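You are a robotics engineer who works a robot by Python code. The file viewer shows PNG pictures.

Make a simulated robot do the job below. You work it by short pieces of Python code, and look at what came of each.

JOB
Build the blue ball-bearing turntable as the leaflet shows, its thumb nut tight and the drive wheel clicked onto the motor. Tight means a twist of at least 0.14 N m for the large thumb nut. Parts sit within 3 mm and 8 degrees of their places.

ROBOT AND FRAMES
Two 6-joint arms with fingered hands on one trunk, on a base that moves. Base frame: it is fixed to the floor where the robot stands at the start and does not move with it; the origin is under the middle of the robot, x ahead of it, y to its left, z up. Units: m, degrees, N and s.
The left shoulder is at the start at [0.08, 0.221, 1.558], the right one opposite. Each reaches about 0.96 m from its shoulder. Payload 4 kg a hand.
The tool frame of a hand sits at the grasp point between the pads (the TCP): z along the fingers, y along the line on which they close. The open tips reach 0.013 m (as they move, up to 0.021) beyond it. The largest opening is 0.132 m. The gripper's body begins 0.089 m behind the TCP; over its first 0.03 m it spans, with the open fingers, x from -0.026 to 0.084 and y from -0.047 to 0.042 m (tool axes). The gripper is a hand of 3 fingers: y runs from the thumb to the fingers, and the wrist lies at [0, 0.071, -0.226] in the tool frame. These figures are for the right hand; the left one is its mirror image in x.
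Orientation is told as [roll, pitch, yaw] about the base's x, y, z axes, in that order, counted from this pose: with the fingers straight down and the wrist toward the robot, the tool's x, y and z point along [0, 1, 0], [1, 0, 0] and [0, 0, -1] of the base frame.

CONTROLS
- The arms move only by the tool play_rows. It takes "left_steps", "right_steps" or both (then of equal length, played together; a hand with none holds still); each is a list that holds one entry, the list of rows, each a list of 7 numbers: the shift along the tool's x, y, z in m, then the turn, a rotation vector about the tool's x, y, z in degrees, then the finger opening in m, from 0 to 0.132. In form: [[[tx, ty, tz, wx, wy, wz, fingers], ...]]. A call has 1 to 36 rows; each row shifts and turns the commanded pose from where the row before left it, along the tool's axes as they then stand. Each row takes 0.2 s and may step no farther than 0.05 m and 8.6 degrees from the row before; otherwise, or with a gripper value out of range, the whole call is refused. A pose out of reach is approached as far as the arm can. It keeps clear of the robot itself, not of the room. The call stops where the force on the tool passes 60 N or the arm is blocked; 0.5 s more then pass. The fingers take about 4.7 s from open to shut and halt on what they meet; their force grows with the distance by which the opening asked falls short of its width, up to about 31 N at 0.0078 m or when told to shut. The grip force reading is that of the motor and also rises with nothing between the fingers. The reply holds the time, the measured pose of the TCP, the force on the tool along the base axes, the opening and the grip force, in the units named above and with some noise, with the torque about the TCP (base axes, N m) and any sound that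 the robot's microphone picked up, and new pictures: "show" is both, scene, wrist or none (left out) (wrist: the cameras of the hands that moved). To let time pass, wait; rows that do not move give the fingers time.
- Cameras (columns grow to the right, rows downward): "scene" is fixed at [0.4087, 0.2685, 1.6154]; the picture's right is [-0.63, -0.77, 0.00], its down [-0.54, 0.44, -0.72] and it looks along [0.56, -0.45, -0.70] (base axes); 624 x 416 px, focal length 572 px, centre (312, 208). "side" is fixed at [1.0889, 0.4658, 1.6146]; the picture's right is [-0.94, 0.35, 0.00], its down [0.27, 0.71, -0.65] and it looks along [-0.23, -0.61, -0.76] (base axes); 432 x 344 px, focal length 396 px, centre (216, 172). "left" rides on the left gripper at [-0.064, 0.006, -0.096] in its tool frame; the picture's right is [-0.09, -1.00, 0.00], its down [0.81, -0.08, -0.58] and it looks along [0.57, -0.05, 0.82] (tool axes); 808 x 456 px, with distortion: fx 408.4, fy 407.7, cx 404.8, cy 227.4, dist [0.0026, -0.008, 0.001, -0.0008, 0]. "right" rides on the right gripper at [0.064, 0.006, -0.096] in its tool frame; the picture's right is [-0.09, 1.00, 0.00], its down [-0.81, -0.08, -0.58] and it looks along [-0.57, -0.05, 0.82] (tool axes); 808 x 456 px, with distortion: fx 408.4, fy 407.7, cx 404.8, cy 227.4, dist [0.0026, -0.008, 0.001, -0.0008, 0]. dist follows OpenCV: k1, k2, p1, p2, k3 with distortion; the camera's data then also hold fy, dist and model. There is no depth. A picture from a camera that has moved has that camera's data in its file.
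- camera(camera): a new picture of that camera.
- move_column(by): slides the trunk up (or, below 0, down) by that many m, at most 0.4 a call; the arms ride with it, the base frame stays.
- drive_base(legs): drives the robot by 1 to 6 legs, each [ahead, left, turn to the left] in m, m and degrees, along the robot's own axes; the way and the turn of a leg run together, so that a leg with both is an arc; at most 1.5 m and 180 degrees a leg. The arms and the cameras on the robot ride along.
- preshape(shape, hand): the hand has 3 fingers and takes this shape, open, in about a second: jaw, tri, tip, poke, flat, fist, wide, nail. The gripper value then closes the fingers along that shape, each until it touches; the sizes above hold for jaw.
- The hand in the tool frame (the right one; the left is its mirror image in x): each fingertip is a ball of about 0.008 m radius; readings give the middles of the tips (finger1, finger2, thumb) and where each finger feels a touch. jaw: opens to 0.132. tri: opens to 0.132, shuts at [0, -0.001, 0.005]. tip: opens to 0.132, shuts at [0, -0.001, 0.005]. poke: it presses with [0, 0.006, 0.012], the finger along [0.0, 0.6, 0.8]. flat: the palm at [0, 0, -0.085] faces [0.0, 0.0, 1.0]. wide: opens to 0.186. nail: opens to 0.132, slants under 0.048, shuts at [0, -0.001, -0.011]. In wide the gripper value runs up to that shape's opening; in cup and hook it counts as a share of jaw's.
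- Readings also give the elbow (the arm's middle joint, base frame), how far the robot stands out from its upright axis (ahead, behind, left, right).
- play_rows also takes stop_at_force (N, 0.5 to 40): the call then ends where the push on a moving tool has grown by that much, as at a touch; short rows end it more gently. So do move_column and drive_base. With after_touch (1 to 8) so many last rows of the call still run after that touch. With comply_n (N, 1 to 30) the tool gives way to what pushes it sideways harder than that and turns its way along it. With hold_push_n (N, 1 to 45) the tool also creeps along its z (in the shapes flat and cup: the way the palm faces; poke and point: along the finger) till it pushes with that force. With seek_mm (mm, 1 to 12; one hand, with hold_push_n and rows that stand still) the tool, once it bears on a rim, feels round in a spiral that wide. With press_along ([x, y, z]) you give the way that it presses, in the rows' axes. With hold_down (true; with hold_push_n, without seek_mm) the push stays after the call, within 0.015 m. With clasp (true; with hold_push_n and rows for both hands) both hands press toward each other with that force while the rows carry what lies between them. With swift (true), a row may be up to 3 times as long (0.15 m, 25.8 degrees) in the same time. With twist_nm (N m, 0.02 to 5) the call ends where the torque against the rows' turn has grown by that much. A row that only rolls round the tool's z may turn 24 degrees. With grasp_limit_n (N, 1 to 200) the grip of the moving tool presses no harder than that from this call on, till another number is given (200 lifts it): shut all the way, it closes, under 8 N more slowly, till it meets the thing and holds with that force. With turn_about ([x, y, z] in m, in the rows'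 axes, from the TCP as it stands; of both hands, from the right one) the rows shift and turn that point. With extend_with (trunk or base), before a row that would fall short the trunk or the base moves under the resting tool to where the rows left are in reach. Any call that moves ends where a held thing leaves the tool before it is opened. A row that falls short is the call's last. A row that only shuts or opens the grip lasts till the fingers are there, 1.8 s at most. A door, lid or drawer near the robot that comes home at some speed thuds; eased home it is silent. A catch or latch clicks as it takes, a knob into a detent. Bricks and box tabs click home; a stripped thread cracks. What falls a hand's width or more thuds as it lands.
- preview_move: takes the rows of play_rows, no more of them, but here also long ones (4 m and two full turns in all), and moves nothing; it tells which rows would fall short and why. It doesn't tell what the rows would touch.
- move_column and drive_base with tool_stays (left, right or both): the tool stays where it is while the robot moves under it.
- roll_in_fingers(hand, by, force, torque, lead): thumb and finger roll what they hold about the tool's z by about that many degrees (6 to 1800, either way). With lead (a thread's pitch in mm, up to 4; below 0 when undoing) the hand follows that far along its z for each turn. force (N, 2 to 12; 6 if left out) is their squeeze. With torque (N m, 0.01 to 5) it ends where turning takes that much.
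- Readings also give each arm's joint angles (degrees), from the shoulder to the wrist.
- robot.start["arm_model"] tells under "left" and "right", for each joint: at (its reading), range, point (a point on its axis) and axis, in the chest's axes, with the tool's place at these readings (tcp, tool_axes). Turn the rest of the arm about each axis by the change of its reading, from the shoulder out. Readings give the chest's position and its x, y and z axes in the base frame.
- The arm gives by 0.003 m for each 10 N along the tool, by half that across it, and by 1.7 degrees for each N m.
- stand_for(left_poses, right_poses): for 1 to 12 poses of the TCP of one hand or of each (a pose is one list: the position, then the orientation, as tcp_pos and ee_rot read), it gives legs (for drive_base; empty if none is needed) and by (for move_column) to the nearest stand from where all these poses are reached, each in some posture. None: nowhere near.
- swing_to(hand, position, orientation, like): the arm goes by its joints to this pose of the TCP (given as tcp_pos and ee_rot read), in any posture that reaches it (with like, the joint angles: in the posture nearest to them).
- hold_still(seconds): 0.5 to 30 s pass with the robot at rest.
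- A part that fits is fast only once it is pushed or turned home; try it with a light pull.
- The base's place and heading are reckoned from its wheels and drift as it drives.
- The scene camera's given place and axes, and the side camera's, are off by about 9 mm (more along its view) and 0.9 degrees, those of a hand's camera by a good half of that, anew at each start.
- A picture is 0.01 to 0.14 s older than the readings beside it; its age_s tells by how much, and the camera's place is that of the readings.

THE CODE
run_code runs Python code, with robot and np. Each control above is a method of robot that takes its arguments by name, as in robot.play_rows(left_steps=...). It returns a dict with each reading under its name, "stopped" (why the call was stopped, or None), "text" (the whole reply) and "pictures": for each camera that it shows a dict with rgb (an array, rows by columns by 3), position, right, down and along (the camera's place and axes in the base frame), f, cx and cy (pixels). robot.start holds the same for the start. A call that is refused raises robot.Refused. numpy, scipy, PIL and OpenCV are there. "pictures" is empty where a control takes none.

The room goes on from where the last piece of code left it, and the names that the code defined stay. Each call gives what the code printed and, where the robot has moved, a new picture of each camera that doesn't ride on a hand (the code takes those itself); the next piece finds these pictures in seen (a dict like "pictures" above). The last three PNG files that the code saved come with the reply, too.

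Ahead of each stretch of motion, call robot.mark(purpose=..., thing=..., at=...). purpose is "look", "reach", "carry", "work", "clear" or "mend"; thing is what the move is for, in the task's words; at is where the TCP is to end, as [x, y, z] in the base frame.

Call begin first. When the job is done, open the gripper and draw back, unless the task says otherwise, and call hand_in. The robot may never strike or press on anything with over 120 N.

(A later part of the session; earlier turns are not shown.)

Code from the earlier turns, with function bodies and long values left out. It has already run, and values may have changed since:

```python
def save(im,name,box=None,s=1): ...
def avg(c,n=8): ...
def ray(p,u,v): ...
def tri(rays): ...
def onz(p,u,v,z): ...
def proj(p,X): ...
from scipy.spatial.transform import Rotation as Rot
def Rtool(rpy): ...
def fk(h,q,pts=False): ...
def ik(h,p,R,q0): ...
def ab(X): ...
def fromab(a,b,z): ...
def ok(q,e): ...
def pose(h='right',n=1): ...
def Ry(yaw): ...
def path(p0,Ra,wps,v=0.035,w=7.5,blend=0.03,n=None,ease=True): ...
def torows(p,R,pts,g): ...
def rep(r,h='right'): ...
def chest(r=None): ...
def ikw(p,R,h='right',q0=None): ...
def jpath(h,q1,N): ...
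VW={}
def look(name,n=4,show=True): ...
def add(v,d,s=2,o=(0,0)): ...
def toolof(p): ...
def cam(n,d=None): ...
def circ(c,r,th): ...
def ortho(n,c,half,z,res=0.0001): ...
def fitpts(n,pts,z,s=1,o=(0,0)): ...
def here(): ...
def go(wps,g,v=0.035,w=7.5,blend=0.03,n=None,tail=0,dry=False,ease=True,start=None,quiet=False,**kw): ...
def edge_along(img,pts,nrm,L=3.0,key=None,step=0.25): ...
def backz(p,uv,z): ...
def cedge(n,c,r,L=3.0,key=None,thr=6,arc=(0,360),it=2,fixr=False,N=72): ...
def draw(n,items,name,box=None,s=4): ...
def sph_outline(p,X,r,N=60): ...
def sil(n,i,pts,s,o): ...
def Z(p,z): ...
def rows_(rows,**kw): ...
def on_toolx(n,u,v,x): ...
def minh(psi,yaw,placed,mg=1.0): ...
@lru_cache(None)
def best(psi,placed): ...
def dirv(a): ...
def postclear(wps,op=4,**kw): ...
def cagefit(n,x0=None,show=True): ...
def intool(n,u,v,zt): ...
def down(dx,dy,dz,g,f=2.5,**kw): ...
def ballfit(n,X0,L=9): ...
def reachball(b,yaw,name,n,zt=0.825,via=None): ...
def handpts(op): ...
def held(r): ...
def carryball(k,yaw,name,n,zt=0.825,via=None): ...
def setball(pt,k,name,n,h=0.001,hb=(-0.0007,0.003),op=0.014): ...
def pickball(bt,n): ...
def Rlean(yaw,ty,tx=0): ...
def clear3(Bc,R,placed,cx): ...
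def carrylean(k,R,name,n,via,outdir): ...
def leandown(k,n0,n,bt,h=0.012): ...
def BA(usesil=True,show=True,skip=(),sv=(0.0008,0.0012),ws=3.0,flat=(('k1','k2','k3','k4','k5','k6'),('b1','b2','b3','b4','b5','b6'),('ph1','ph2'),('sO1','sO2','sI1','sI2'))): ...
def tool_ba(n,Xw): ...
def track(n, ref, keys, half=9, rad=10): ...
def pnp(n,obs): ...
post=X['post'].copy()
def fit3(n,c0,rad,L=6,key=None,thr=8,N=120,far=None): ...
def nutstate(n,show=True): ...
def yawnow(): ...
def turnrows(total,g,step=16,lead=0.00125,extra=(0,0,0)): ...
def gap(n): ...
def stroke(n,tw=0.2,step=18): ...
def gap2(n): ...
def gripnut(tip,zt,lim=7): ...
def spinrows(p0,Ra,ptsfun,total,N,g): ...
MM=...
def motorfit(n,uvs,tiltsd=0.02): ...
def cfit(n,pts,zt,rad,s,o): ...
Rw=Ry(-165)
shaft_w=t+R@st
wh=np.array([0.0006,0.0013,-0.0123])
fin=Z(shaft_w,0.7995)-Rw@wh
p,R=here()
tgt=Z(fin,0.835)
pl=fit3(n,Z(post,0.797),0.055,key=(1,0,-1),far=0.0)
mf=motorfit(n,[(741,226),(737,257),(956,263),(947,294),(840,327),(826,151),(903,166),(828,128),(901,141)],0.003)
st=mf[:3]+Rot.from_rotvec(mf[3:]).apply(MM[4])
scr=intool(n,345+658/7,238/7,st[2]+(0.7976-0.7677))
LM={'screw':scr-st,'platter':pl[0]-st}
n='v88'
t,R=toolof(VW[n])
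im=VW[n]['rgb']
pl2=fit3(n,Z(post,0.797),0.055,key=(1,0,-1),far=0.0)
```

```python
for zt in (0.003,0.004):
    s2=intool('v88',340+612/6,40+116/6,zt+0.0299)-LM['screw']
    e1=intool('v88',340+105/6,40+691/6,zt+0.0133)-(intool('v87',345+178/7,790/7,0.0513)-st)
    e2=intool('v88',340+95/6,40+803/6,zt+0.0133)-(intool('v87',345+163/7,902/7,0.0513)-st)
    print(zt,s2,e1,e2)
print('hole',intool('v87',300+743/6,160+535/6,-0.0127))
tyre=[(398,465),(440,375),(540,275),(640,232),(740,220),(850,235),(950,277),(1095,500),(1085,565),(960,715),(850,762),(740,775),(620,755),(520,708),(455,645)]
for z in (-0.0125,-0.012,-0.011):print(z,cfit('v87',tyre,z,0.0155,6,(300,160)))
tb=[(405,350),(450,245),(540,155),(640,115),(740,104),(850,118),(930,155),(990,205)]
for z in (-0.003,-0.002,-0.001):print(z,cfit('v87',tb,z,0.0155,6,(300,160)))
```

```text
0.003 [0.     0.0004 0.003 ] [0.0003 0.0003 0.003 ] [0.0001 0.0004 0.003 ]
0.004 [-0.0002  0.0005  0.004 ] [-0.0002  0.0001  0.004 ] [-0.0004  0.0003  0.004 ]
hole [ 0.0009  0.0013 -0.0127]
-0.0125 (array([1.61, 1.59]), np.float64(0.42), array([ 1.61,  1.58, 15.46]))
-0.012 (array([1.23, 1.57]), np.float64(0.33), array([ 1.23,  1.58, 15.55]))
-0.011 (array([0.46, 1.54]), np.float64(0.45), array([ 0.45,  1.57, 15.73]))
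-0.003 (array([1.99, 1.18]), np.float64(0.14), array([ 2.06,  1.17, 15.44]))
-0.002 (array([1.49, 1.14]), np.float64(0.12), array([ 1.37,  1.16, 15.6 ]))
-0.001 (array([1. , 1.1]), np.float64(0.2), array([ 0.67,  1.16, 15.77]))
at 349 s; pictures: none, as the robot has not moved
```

```python
r=rows_([[-0.0007,-0.0005,0.0012,0,0,0,0],[-0.0007,-0.0004,0.0012,0,0,0,0],[0,0,0.001,0,0,0,0]],stop_at_force=1.5)
look('v89')
def shaft_est(n):
    pl2=fit3(n,Z(post,0.797),0.055,key=(1,0,-1),far=0.0);s=pl2[0]-LM['platter']
    t,R=toolof(VW[n]);c=cam(n);uv=proj(c,(t+R@(s+LM['screw']))[None])[0]
    im=VW[n]['rgb'];u0,v0=int(uv[0]),int(uv[1]);w=im[v0-22:v0+23,u0-22:u0+23]
    m=(w[...,0]>0.55*w[...,2]);vv,uu=np.nonzero(m);uvs=(u0-22+uu.mean()+0.5,v0-22+vv.mean()+0.5)
    s2=intool(n,uvs[0],uvs[1],s[2]+0.0299)-LM['screw']
    wf=fit3(n,t+R@np.array([0.001,0.0013,-0.0127]),0.0125,L=6,key=(-1,0,1))
    print(n,'shaft by platter',s,pl2[1],'by screw',s2,'wheel',wf[0])
for n in ('v87','v88','v89'):shaft_est(n)
```

```text
t 350.6 stop stopped in row 3 (right hand): the force on the tool changed by as much as was asked; the commanded pose now lies on the row's line, as far along as the tool got | pos [0.9457, -0.2225, 0.7958] rot [-0.1, 0.2, -145.1] F [-0.4, 0.2, 2.4] T [-0.01, -0.03, -0.01] w 0.0251 gf 6.4
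   tips [[0.0118, 0.0211, -0.0108], [-0.0115, 0.0199, -0.0111], [-0.0007, -0.0217, -0.0124]] q [26.8, -13.9, 0.0, 106.6, 28.7, -63.6, 132.2] chest 1.4179
    {'right_touch': [[0.0083, 0.0149, -0.0095], [-0.0061, 0.0145, -0.0086], [-0.0003, -0.0139, -0.0119]], "right joints allow a turn about the tool's z of": [20.0, -80.0], 'stopped in row 3 (right hand)': "the force on the tool changed by as much as was asked; the commanded pose now lies on the row's line, as far along as the tool got"}
   at [ 0.9456 -0.2198  0.7959]
v87 shaft by platter [0.0011 0.0021 0.038 ] 41 by screw [0.0019 0.0027 0.038 ] wheel [ 0.0012  0.0013 -0.0127]
v88 shaft by platter [-0.0004  0.0004  0.0039] 53 by screw [-0.0001  0.0005  0.0039] wheel [ 0.0012  0.0013 -0.0127]
v89 shaft by platter [0.0018 0.0015 0.0005] 53 by screw [0.0021 0.0015 0.0005] wheel [ 0.0008  0.0013 -0.0127]
at 351 s; pictures: scene, side, v89.png
```

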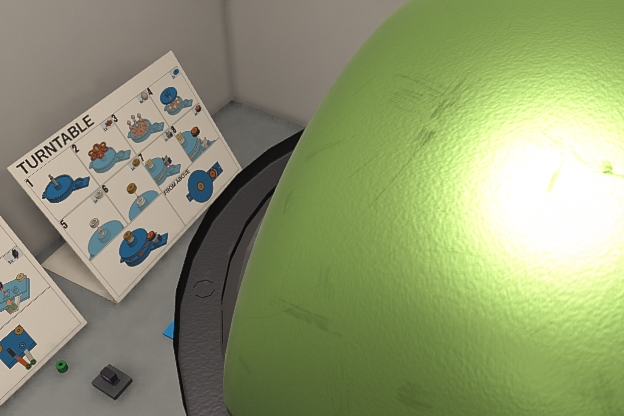

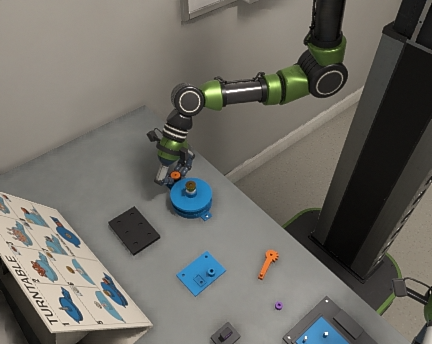

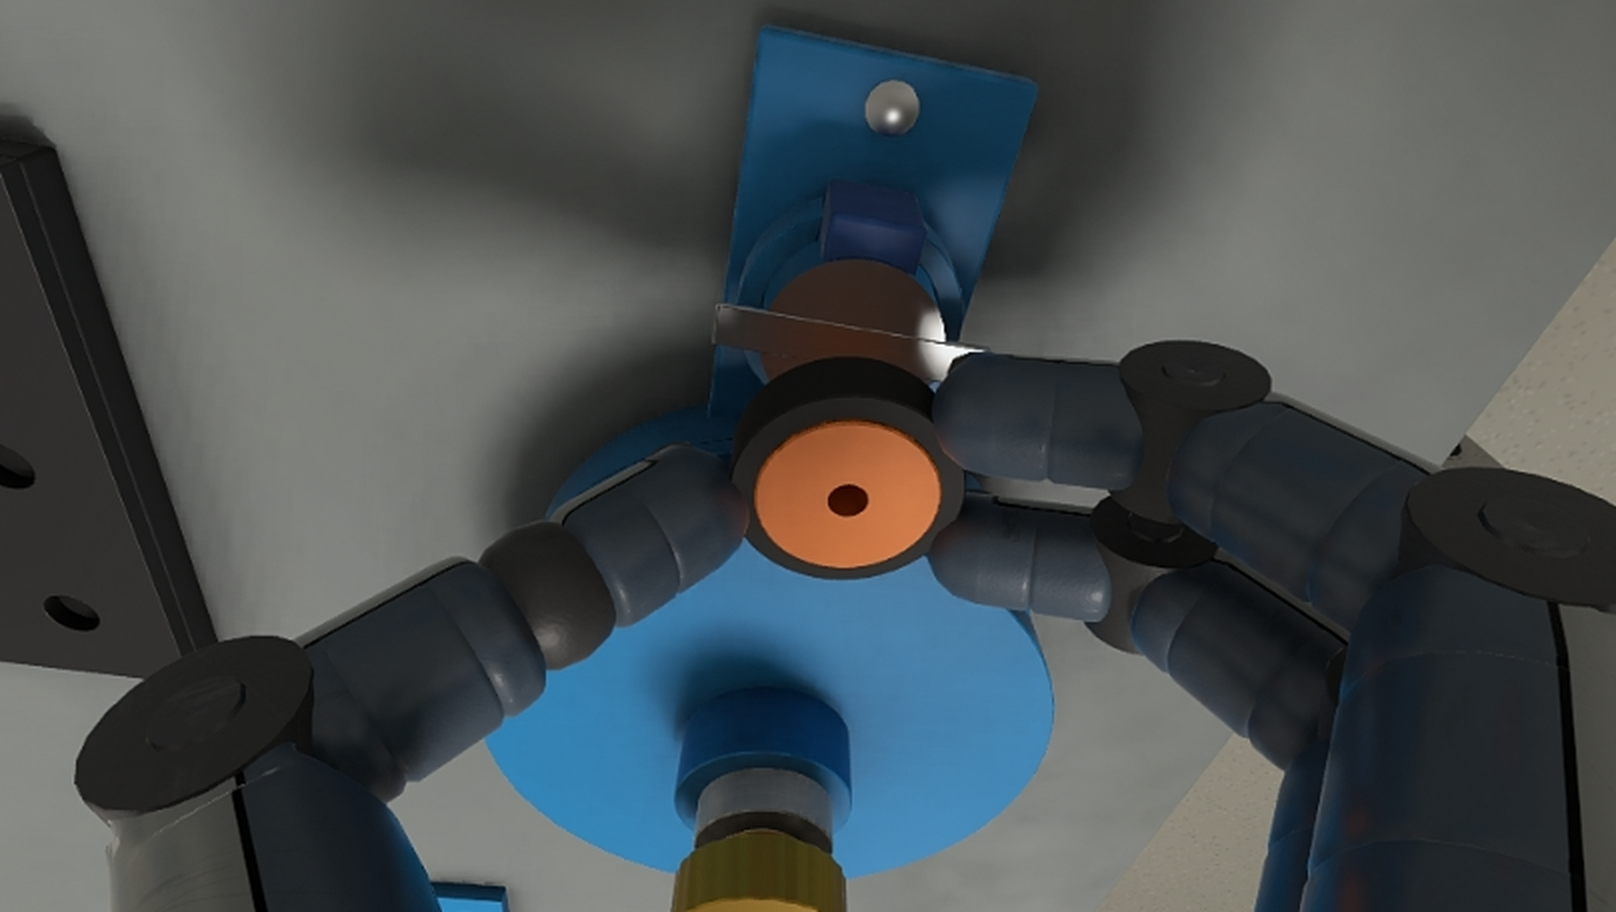

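```python
robot.mark(purpose='work',thing='drive wheel',at=[float(x) for x in Z(here()[0],0.786)])
r=rows_([[0.0003,0.0001,0,0,0,0,0],[0.0002,0.0001,0,0,0,0,0]]+[[0,0,0.0007,0,0,0,0]]*4,stop_at_force=2.0)
look('v90');shaft_est('v90')
```

```text
t 352.2 stop None | pos [0.9456, -0.2226, 0.7946] rot [-0.2, 0.2, -145.1] F [0.5, -0.4, -1.2] T [0.01, -0.03, 0.0] w 0.0251 gf 6.3
   tips [[0.0118, 0.0211, -0.0108], [-0.0115, 0.0199, -0.0111], [-0.0007, -0.0217, -0.0124]] q [27.0, -13.8, 0.0, 106.2, 28.8, -63.4, 131.9] chest 1.4178
    {'right_touch': [[0.0079, 0.0148, -0.0086], [-0.0072, 0.0154, -0.008], [0.0005, -0.0144, -0.0112]], "right joints allow a turn about the tool's z of": [20.0, -80.0]}
   at [ 0.9458 -0.2209  0.7944]
v90 shaft by platter [ 0.0011  0.0015 -0.0016] 55 by screw [ 0.0012  0.0014 -0.0016] wheel [ 0.0012  0.0013 -0.0127]
at 352 s; pictures: scene, side, v90.png
```

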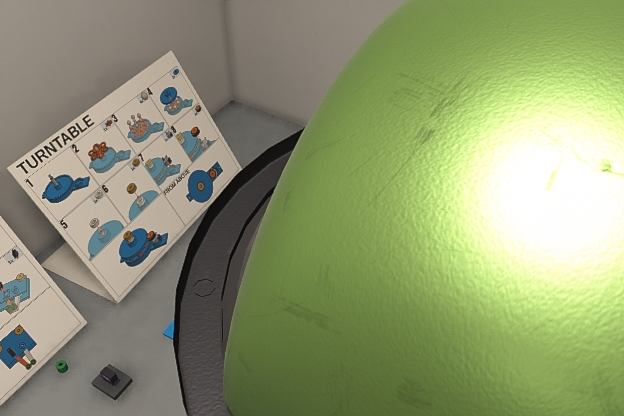

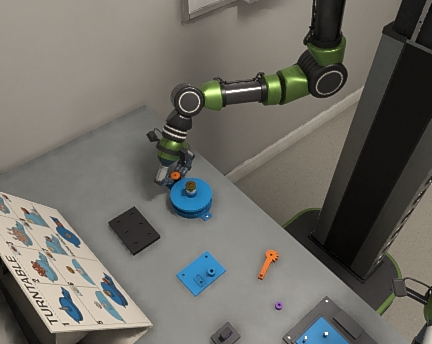

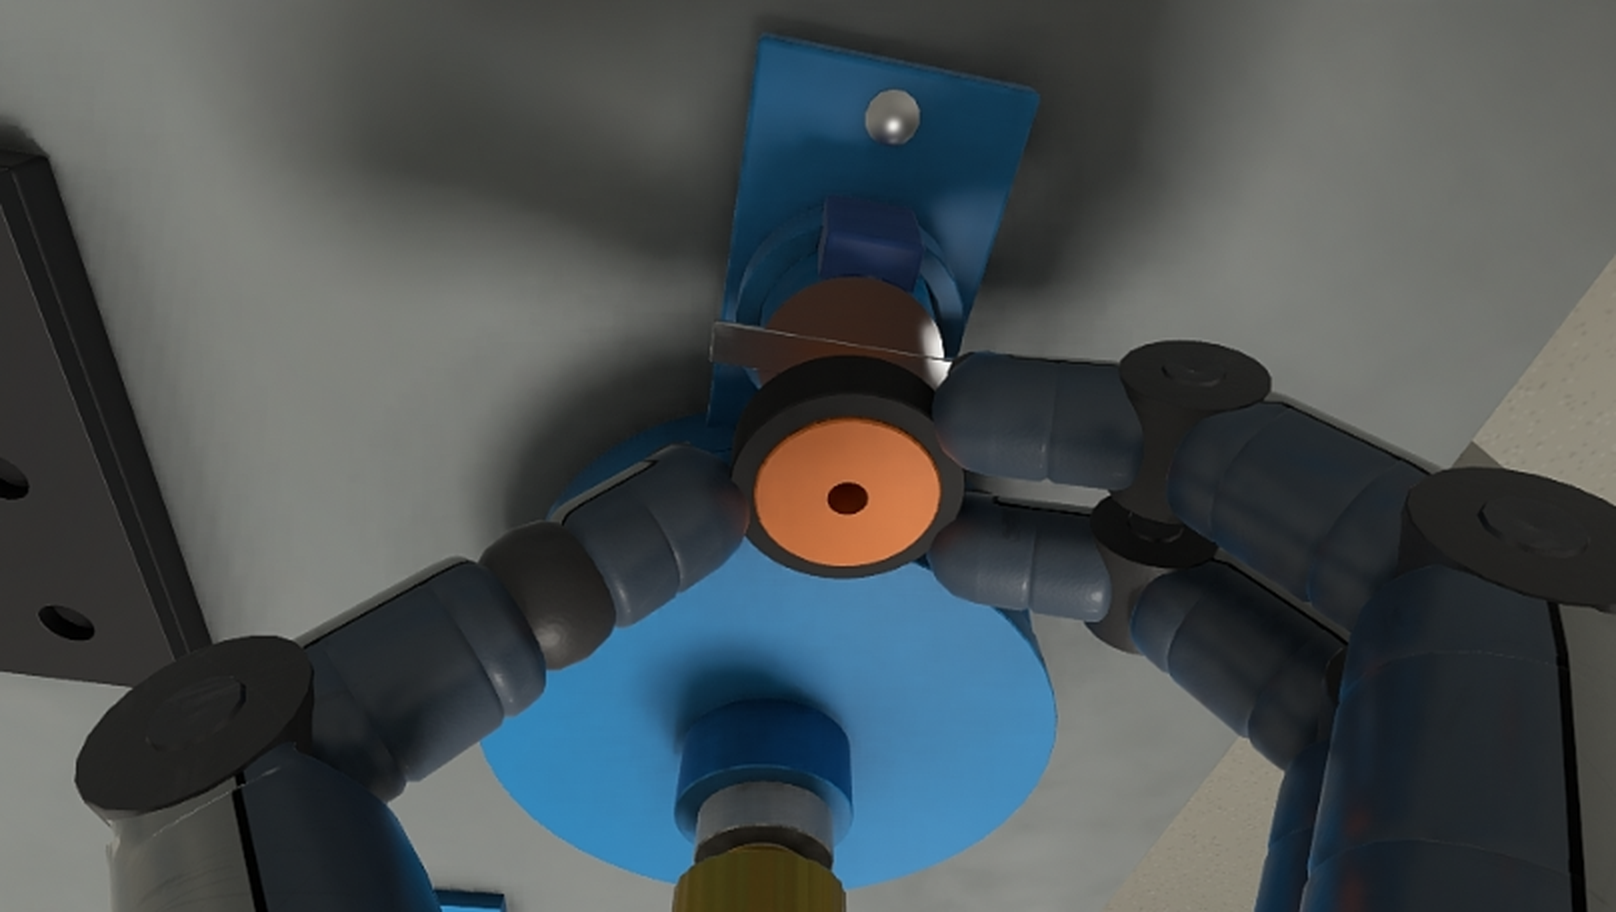

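```python
r=rows_([[0,0,0.0012,0,0,0,0]]*9,stop_at_force=4.0)
print(r['text'])
look('v91');shaft_est('v91')
```

```text
t 354.6 stop stopped in row 9 (right hand): the force on the tool changed by as much as was asked; the commanded pose now lies on the row's line, as far along as the tool got | pos [0.9454, -0.2247, 0.7877] rot [-0.1, 0.1, -145.1] F [-1.2, 0.4, -0.2] T [-0.01, 0.0, 0.01] w 0.0248 gf 6.2
   tips [[0.0118, 0.0211, -0.0108], [-0.0115, 0.0199, -0.0111], [-0.0007, -0.0217, -0.0124]] q [27.1, -13.7, 0.0, 104.9, 29.2, -62.4, 131.1] chest 1.4178
    {'right_touch': [[0.0074, 0.0145, -0.0078], [-0.0072, 0.0139, -0.0061], [0.0, -0.0137, -0.0119]], "right joints allow a turn about the tool's z of": [20.0, -80.0], 'heard': 'snap', 'stopped in row 9 (right hand)': "the force on the tool changed by as much as was asked; the commanded pose now lies on the row's line, as far along as the tool got"}
   at [ 0.9463 -0.2219  0.7877]
time: 354.6
left_tcp_pos: [0.7668, 0.4311, 0.9804]
left_ee_rot: [0.2, -56.1, 34.8]
left_force: [-0.2, 0.0, 0.9]
left_ft_torque: [0.01, 0.0, 0.01]
left_gripper_width: 0.1321
left_grasp_force: 0.0
left_shape: jaw
left_fingertips: [[-0.012, 0.0745, 0.0051], [0.0125, 0.074, 0.005], [0.0003, -0.0749, 0.0033]]
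left_joint angles: [18.9, -16.0, 0.0, 132.6, 1.1, -100.5, -3.8]
left_elbow: [0.3935, 0.1426, 1.0462]
right_tcp_pos: [0.9454, -0.2247, 0.7877]
right_ee_rot: [-0.1, 0.1, -145.1]
right_force: [-1.2, 0.4, -0.2]
right_ft_torque: [-0.01, 0.0, 0.01]
right_gripper_width: 0.0248
right_grasp_force: 6.2
right_shape: nail
right_fingertips: [[0.0118, 0.0211, -0.0108], [-0.0115, 0.0199, -0.0111], [-0.0007, -0.0217, -0.0124]]
right_touch: [[0.0074, 0.0145, -0.0078], [-0.0072, 0.0139, -0.0061], [0.0, -0.0137, -0.0119]]
right_joint angles: [27.1, -13.7, 0.0, 104.9, 29.2, -62.4, 131.1]
right_elbow: [0.5463, -0.2248, 1.0446]
right joints allow a turn about the tool's z of: [20.0, -80.0]
trunk travel left (down, up): [-0.67, 0.17]
robot x, y, heading: [0.4483, -0.0473, 20.1]
stands out: [0.525, 0.29, 0.375, 0.425]
chest position: [0.4485, -0.0491, 1.4178]
chest axes: [[0.9391, 0.3437, -0.0011], [-0.3437, 0.9391, 0.0001], [0.0011, 0.0003, 1.0]]
heard: snap
stopped in row 9 (right hand): the force on the tool changed by as much as was asked; the commanded pose now lies on the row's line, as far along as the tool got
v91 shaft by platter [ 0.001   0.0011 -0.009 ] 47 by screw [ 0.0012  0.001  -0.009 ] wheel [ 0.0013  0.0013 -0.0132]
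at 355 s; pictures: scene, side, v91.png
```

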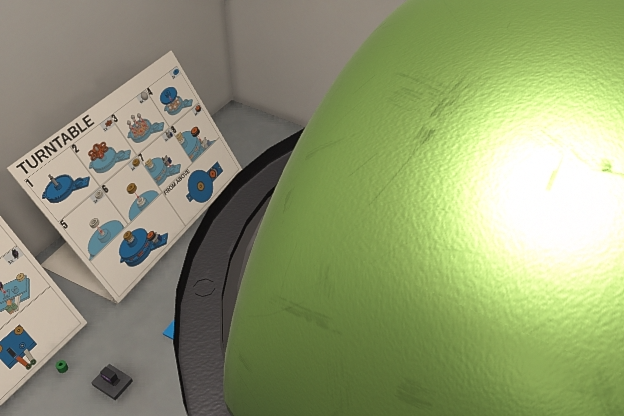

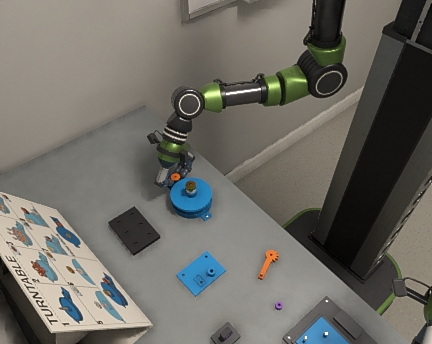

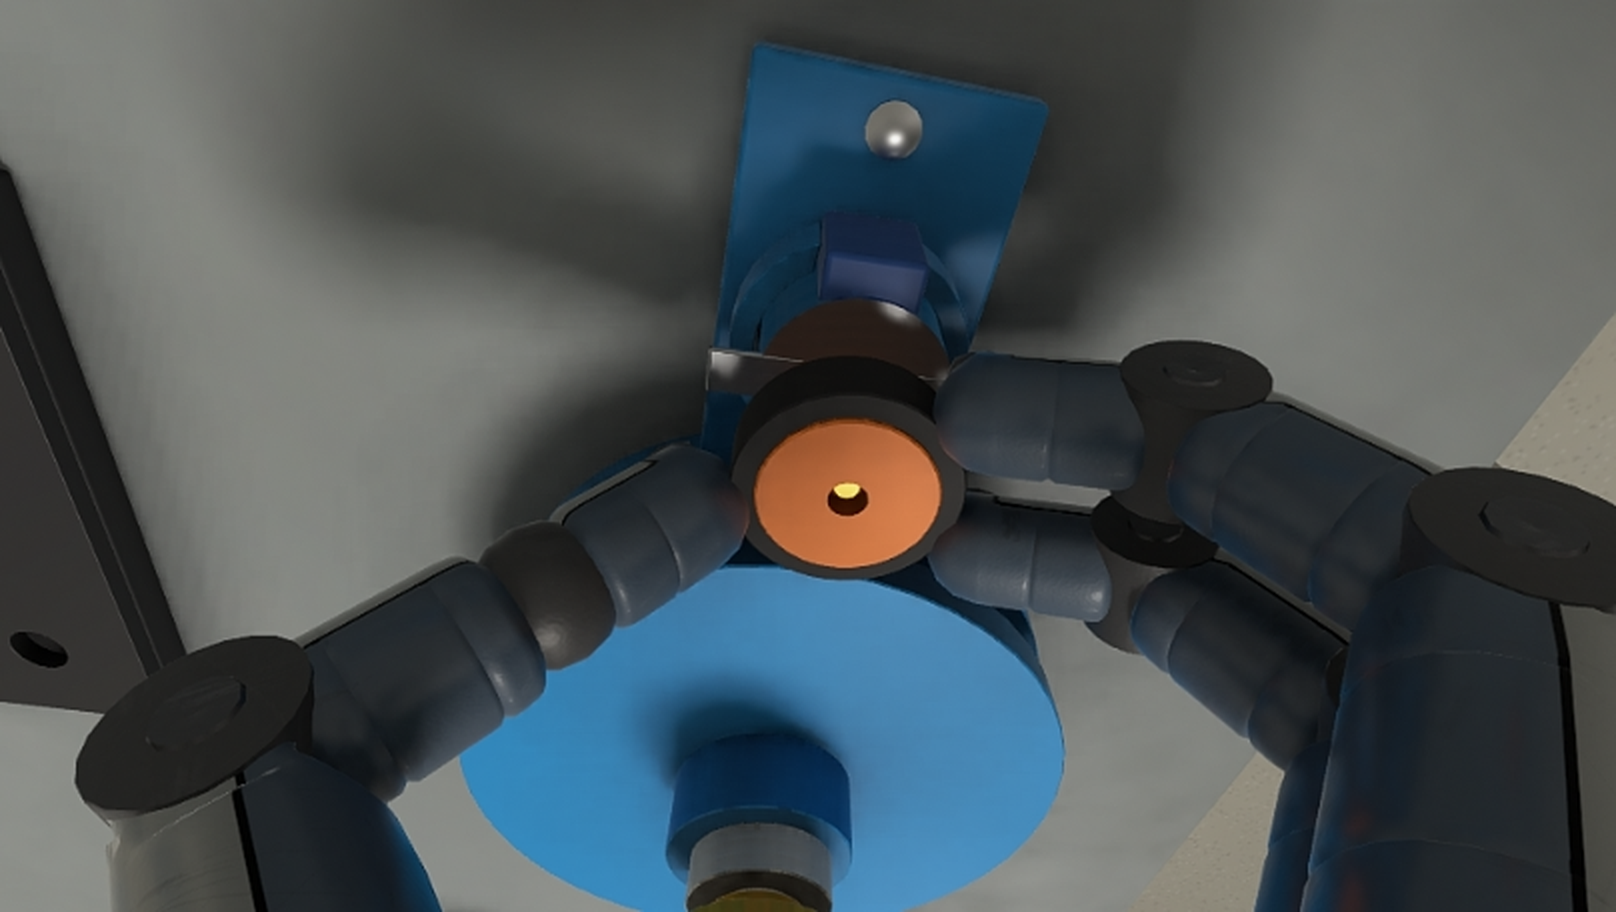

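```python
p,R=here()
robot.mark(purpose='work',thing='drive wheel',at=[float(x) for x in p+np.array([0,0,0.0024])])
r=rows_([[0,0,-0.0008,0,0,0,0]]*3+[[0,0,0,0,0,0,0]]*2,stop_at_force=2.0)
look('v92');shaft_est('v92')
a=np.hstack([VW[k]['rgb'][50:300,340:540] for k in ('v91','v92')]);save(255*(np.clip(a,0,255)/255)**0.6,'a.png',s=4)
```

```text
t 355.9 stop None | pos [0.946, -0.2226, 0.7905] rot [-0.1, 0.2, -145.1] F [-0.2, 0.1, 0.5] T [-0.01, 0.01, 0.02] w 0.0249 gf 6.2
   tips [[0.0118, 0.0211, -0.0108], [-0.0115, 0.0199, -0.0111], [-0.0007, -0.0217, -0.0124]] q [26.9, -13.8, 0.0, 105.4, 29.0, -62.7, 131.5] chest 1.4179
    {'left_mean force': [0.26, 0.14, -0.46], 'right_mean force': [-0.32, -0.22, -0.46], 'right_touch': [[0.0074, 0.0149, -0.0087], [-0.0073, 0.0152, -0.0071], [-0.0007, -0.0141, -0.012]], "right joints allow a turn about the tool's z of": [20.0, -80.0]}
   at [ 0.9458 -0.2205  0.7891]
v92 shaft by platter [ 0.0013  0.0015 -0.0061] 55 by screw [ 0.0016  0.0014 -0.0061] wheel [ 0.0015  0.0014 -0.013 ]
at 356 s; pictures: scene, side, v92.png, a.png
```

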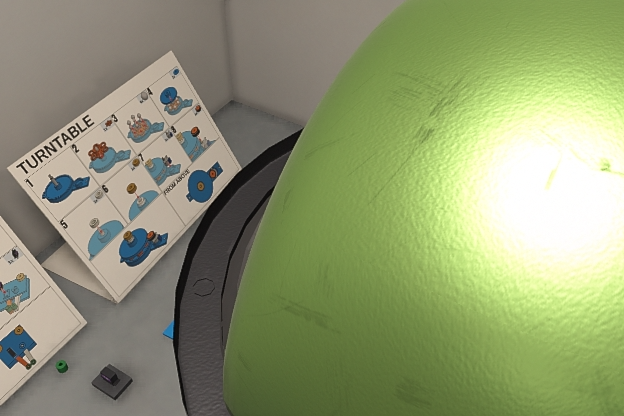

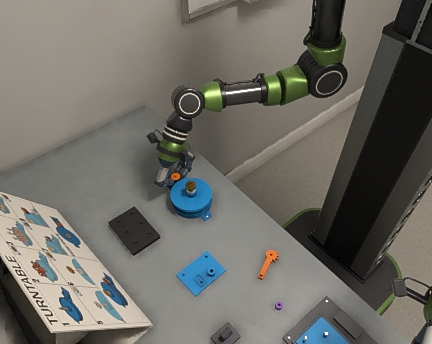

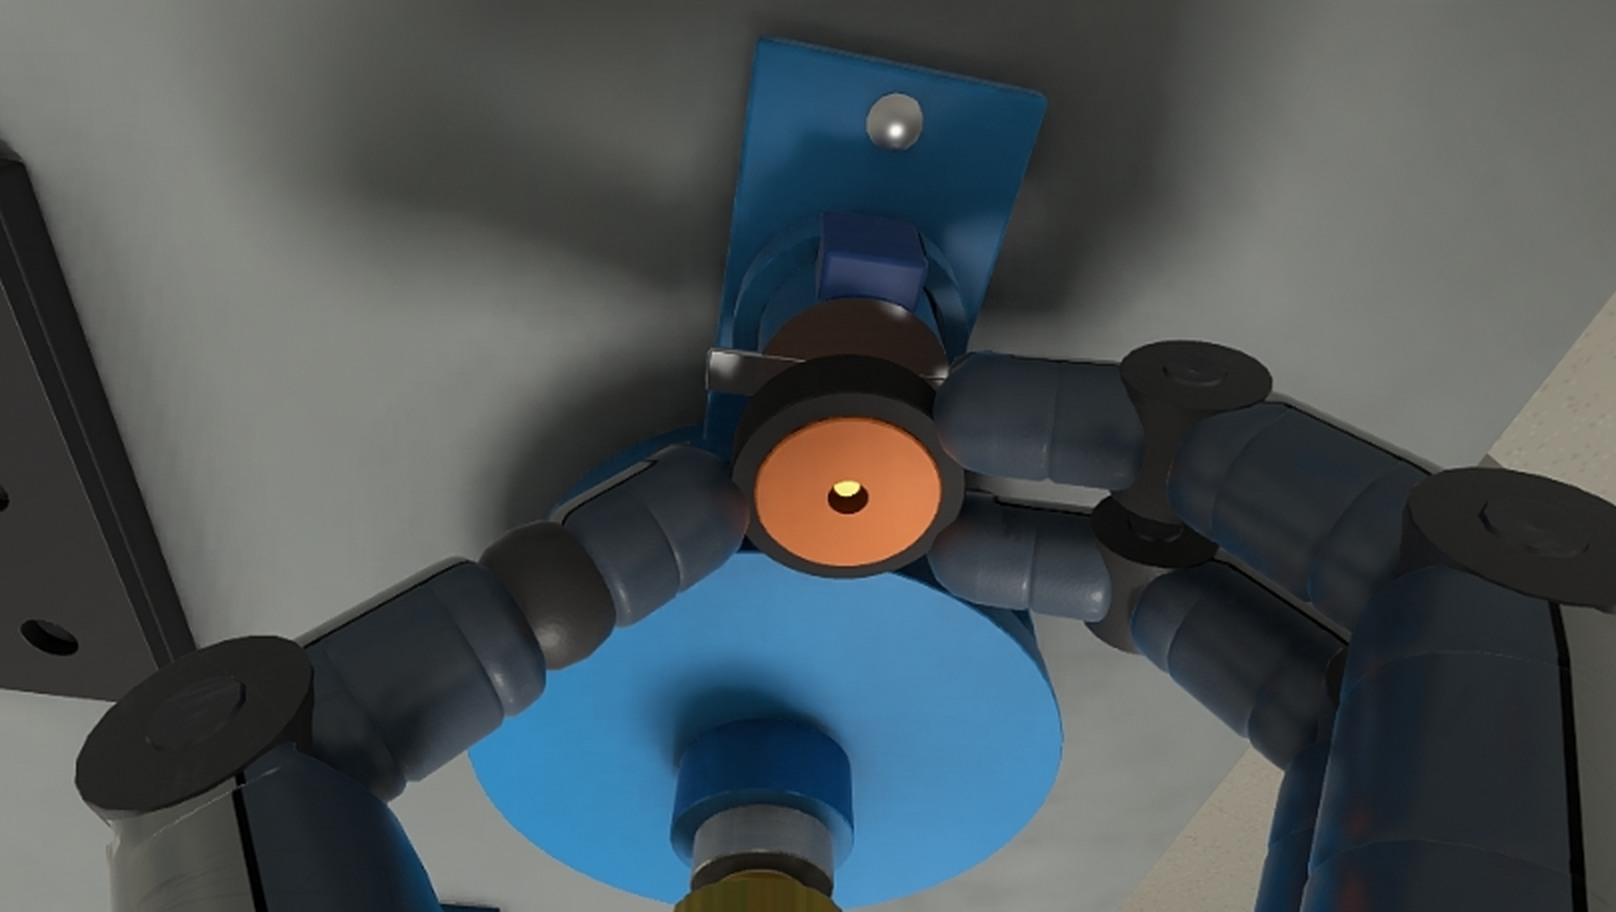

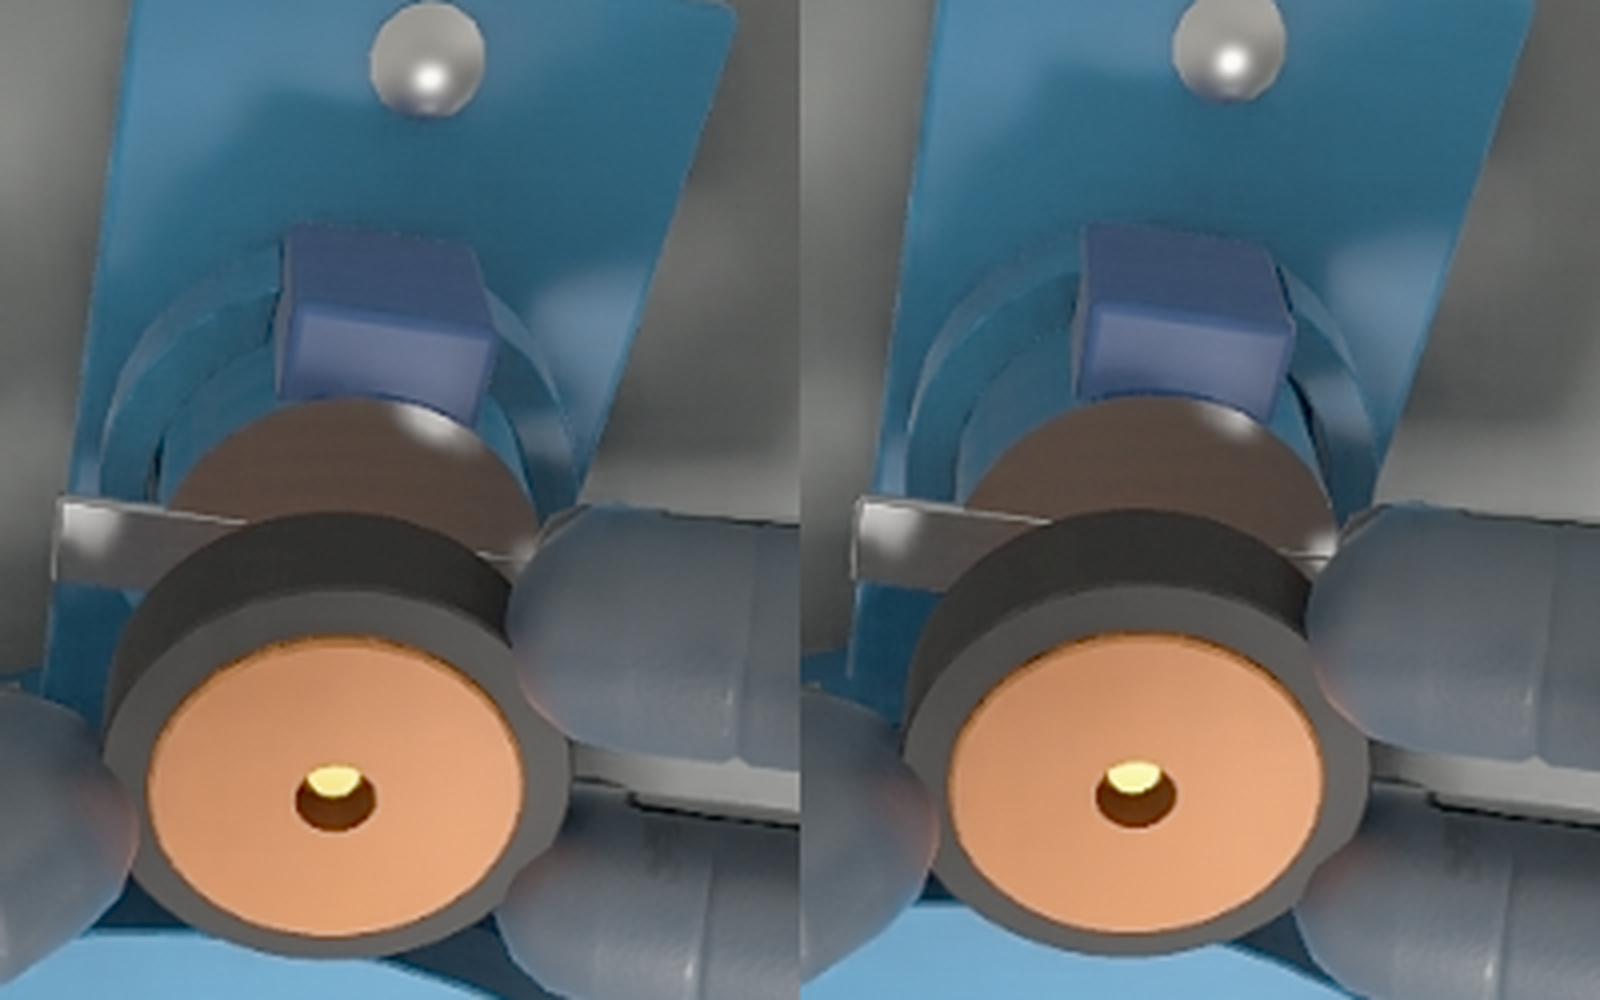

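```python
p,R=here()
robot.mark(purpose='work',thing='drive wheel',at=[float(x) for x in Z(p,0.7865)])
r=rows_([[0,0,0.001,0,0,0,0]]*3+[[0,0,0.0007,0,0,0,0]]*6,stop_at_force=5.0)
look('v93');shaft_est('v93')
a=np.hstack([VW[k]['rgb'][50:300,340:540] for k in ('v91','v93')]);save(255*(np.clip(a,0,255)/255)**0.6,'a.png',s=4)
```

```text
t 358.0 stop stopped in row 8 (right hand): the force on the tool changed by as much as was asked; the commanded pose now lies on the row's line, as far along as the tool got | pos [0.947, -0.2226, 0.787] rot [-0.1, 0.1, -145.1] F [-0.1, 0.1, 1.1] T [-0.04, 0.04, -0.02] w 0.0251 gf 5.6
   tips [[0.0118, 0.0211, -0.0108], [-0.0115, 0.0199, -0.0111], [-0.0007, -0.0217, -0.0124]] q [27.0, -13.6, 0.0, 104.8, 29.1, -62.3, 131.2] chest 1.4178
    {'right_touch': [[0.0078, 0.0149, -0.0086], [-0.007, 0.0148, -0.0058], [0.0, -0.0157, -0.0118]], "right joints allow a turn about the tool's z of": [20.0, -80.0], 'stopped in row 8 (right hand)': "the force on the tool changed by as much as was asked; the commanded pose now lies on the row's line, as far along as the tool got"}
   at [ 0.9469 -0.221   0.7877]
v93 shaft by platter [ 0.0009  0.0016 -0.0092] 47 by screw [ 0.0009  0.0015 -0.0092] wheel [ 0.0014  0.0012 -0.0134]
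at 358 s; pictures: scene, side, v93.png, a.png
```

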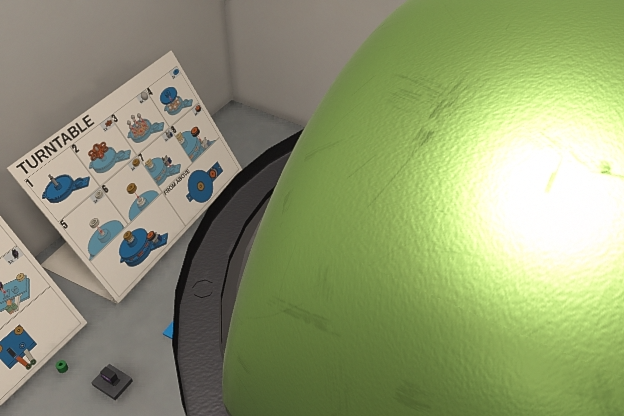

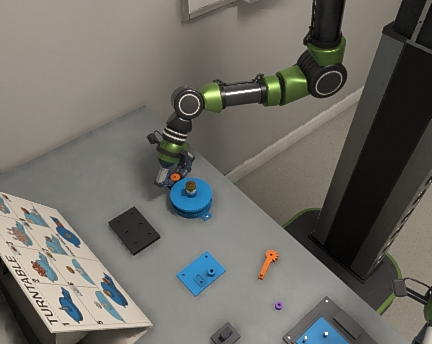

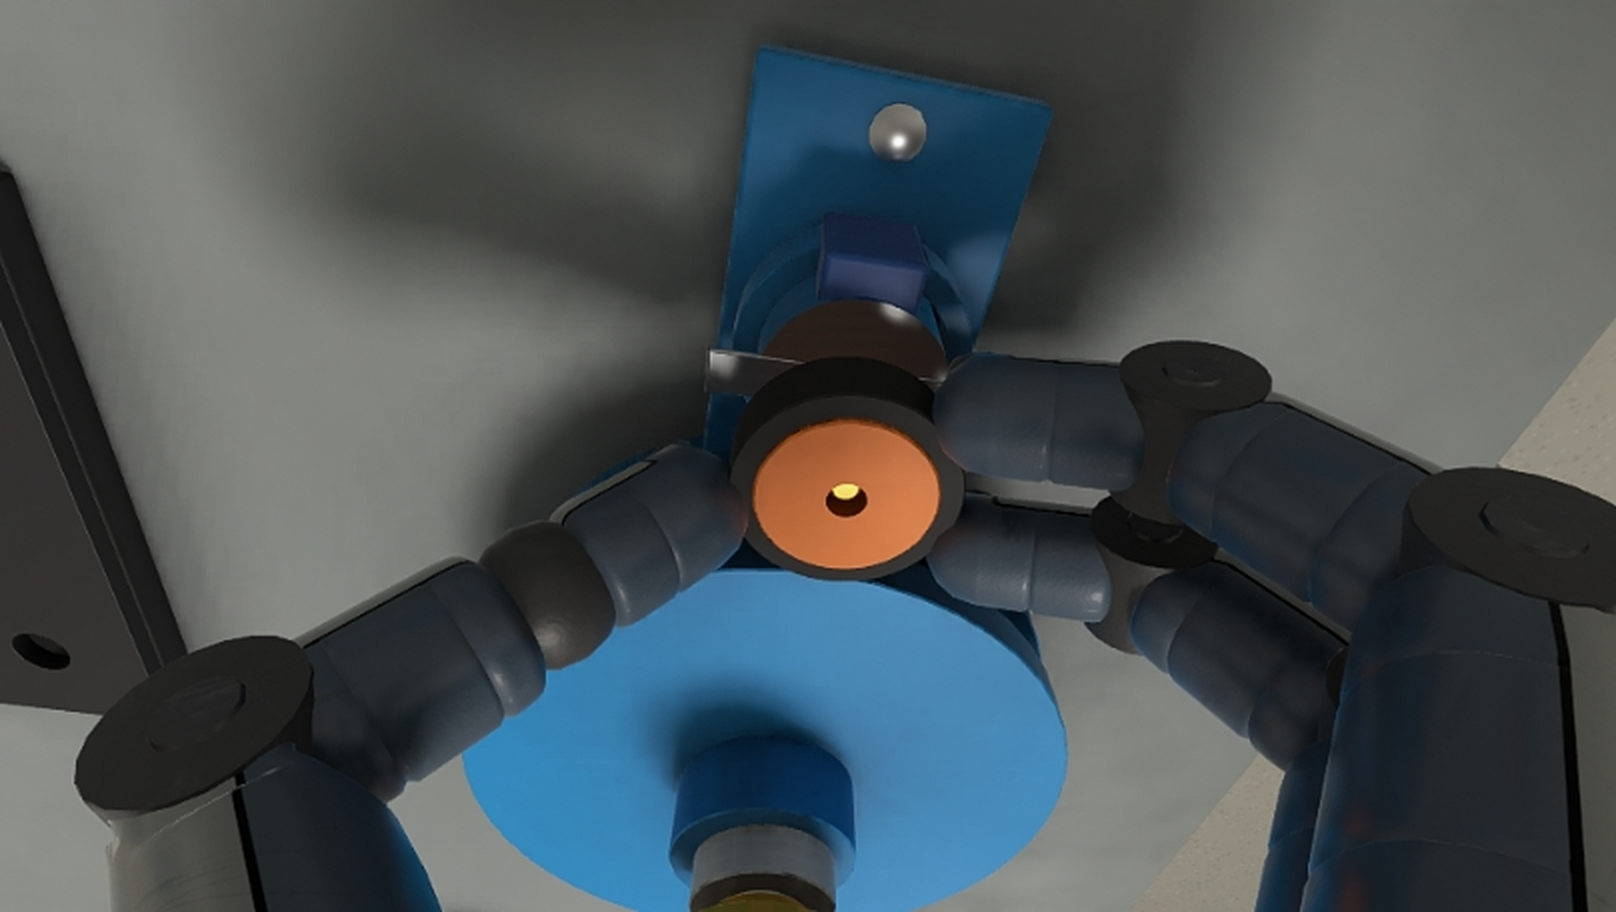

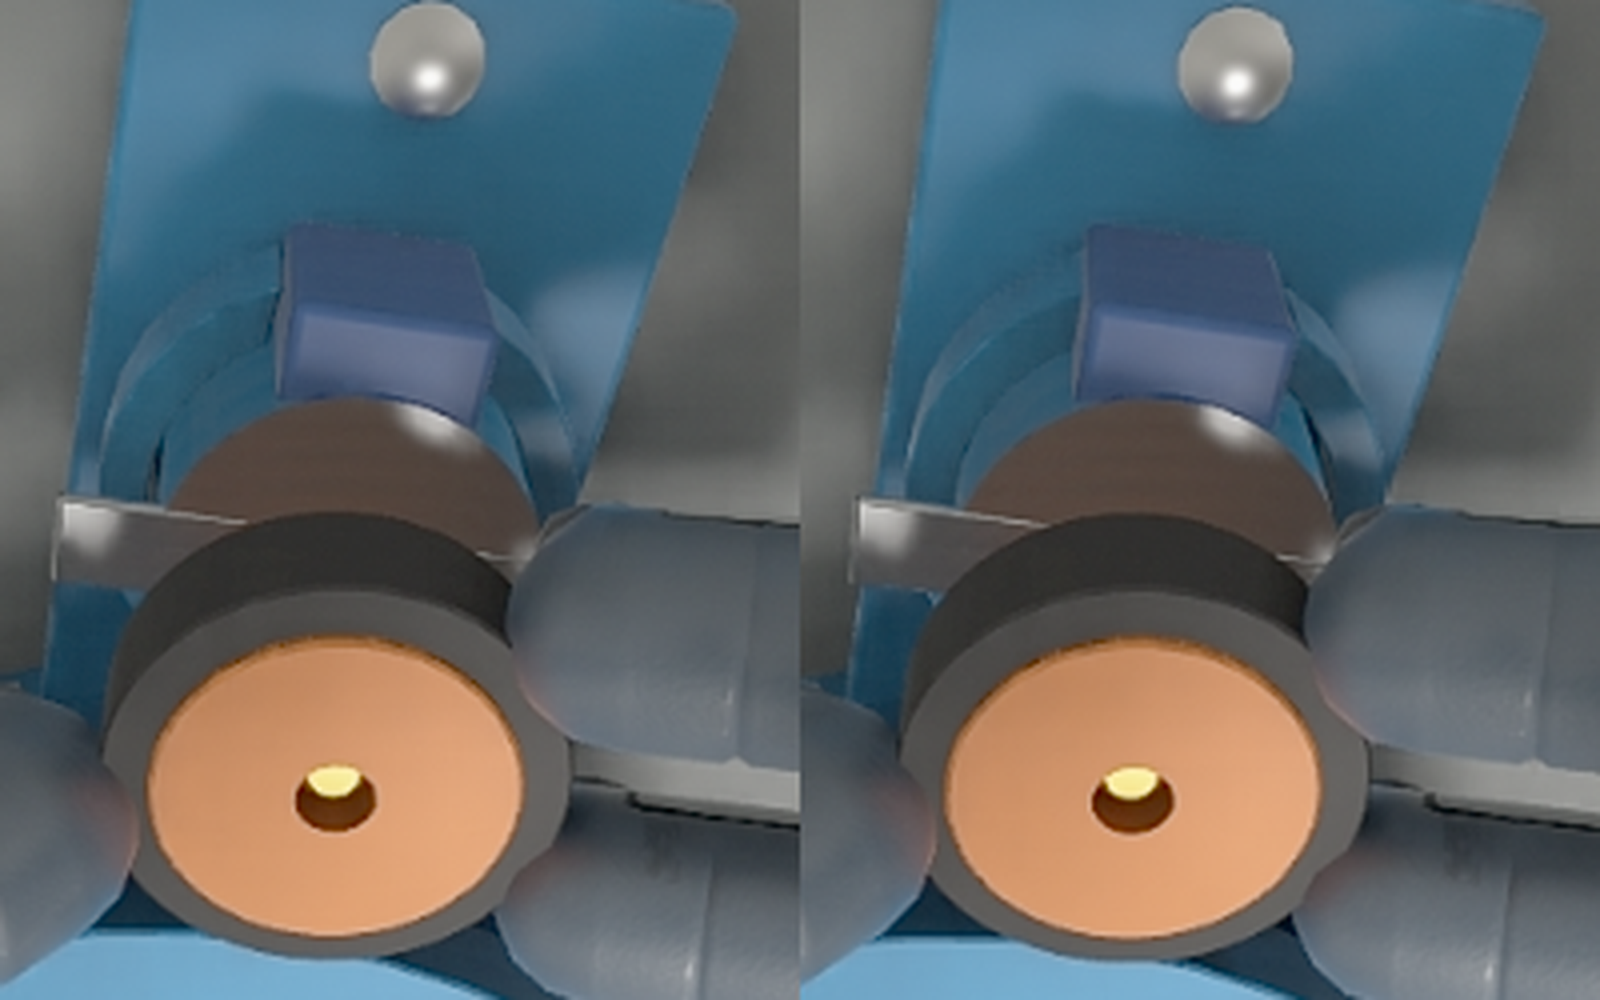

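```python
p,R=here()
dz=[0.004,0.009,0.014,0.02,0.025,0.028,0.028,0.024,0.016,0.008]
robot.mark(purpose='clear',thing='drive wheel',at=[float(x) for x in p+np.array([0,0,sum(dz)])])
gs=[0.046,0.046,0.05]+[0.132]*7
r=rows_([[0,0,0,0,0,0,0.044]]+[[0,0,-d,0,0,0,g] for d,g in zip(dz,gs)])
look('v94')
n='v94';im=VW[n]['rgb'];save(255*(np.clip(im,0,255)/255)**0.8,'a.png',box=(270,0,530,270),s=4)
s=np.mean([robot.camera(camera='side')['pictures']['side']['rgb'].astype(float) for i in range(6)],0);save(s,'b.png',s=3)
```

```text
t 361.5 stop None | pos [0.9431, -0.2233, 0.9623] rot [-0.1, 0.2, -145.2] F [1.1, 0.4, -1.2] T [0.01, 0.04, 0.01] w 0.1307 gf 0.0
   tips [[0.0115, 0.0739, 0.0062], [-0.0119, 0.0739, 0.0047], [0.0002, -0.0759, 0.004]] q [27.1, -9.4, 0.0, 131.0, 25.6, -89.5, 145.4] chest 1.4179
    {"right joints allow a turn about the tool's z of": [20.0, -40.0]}
   at [ 0.9435 -0.2225  0.9625]
at 362 s; pictures: scene, side, v94.png, a.png, b.png
```

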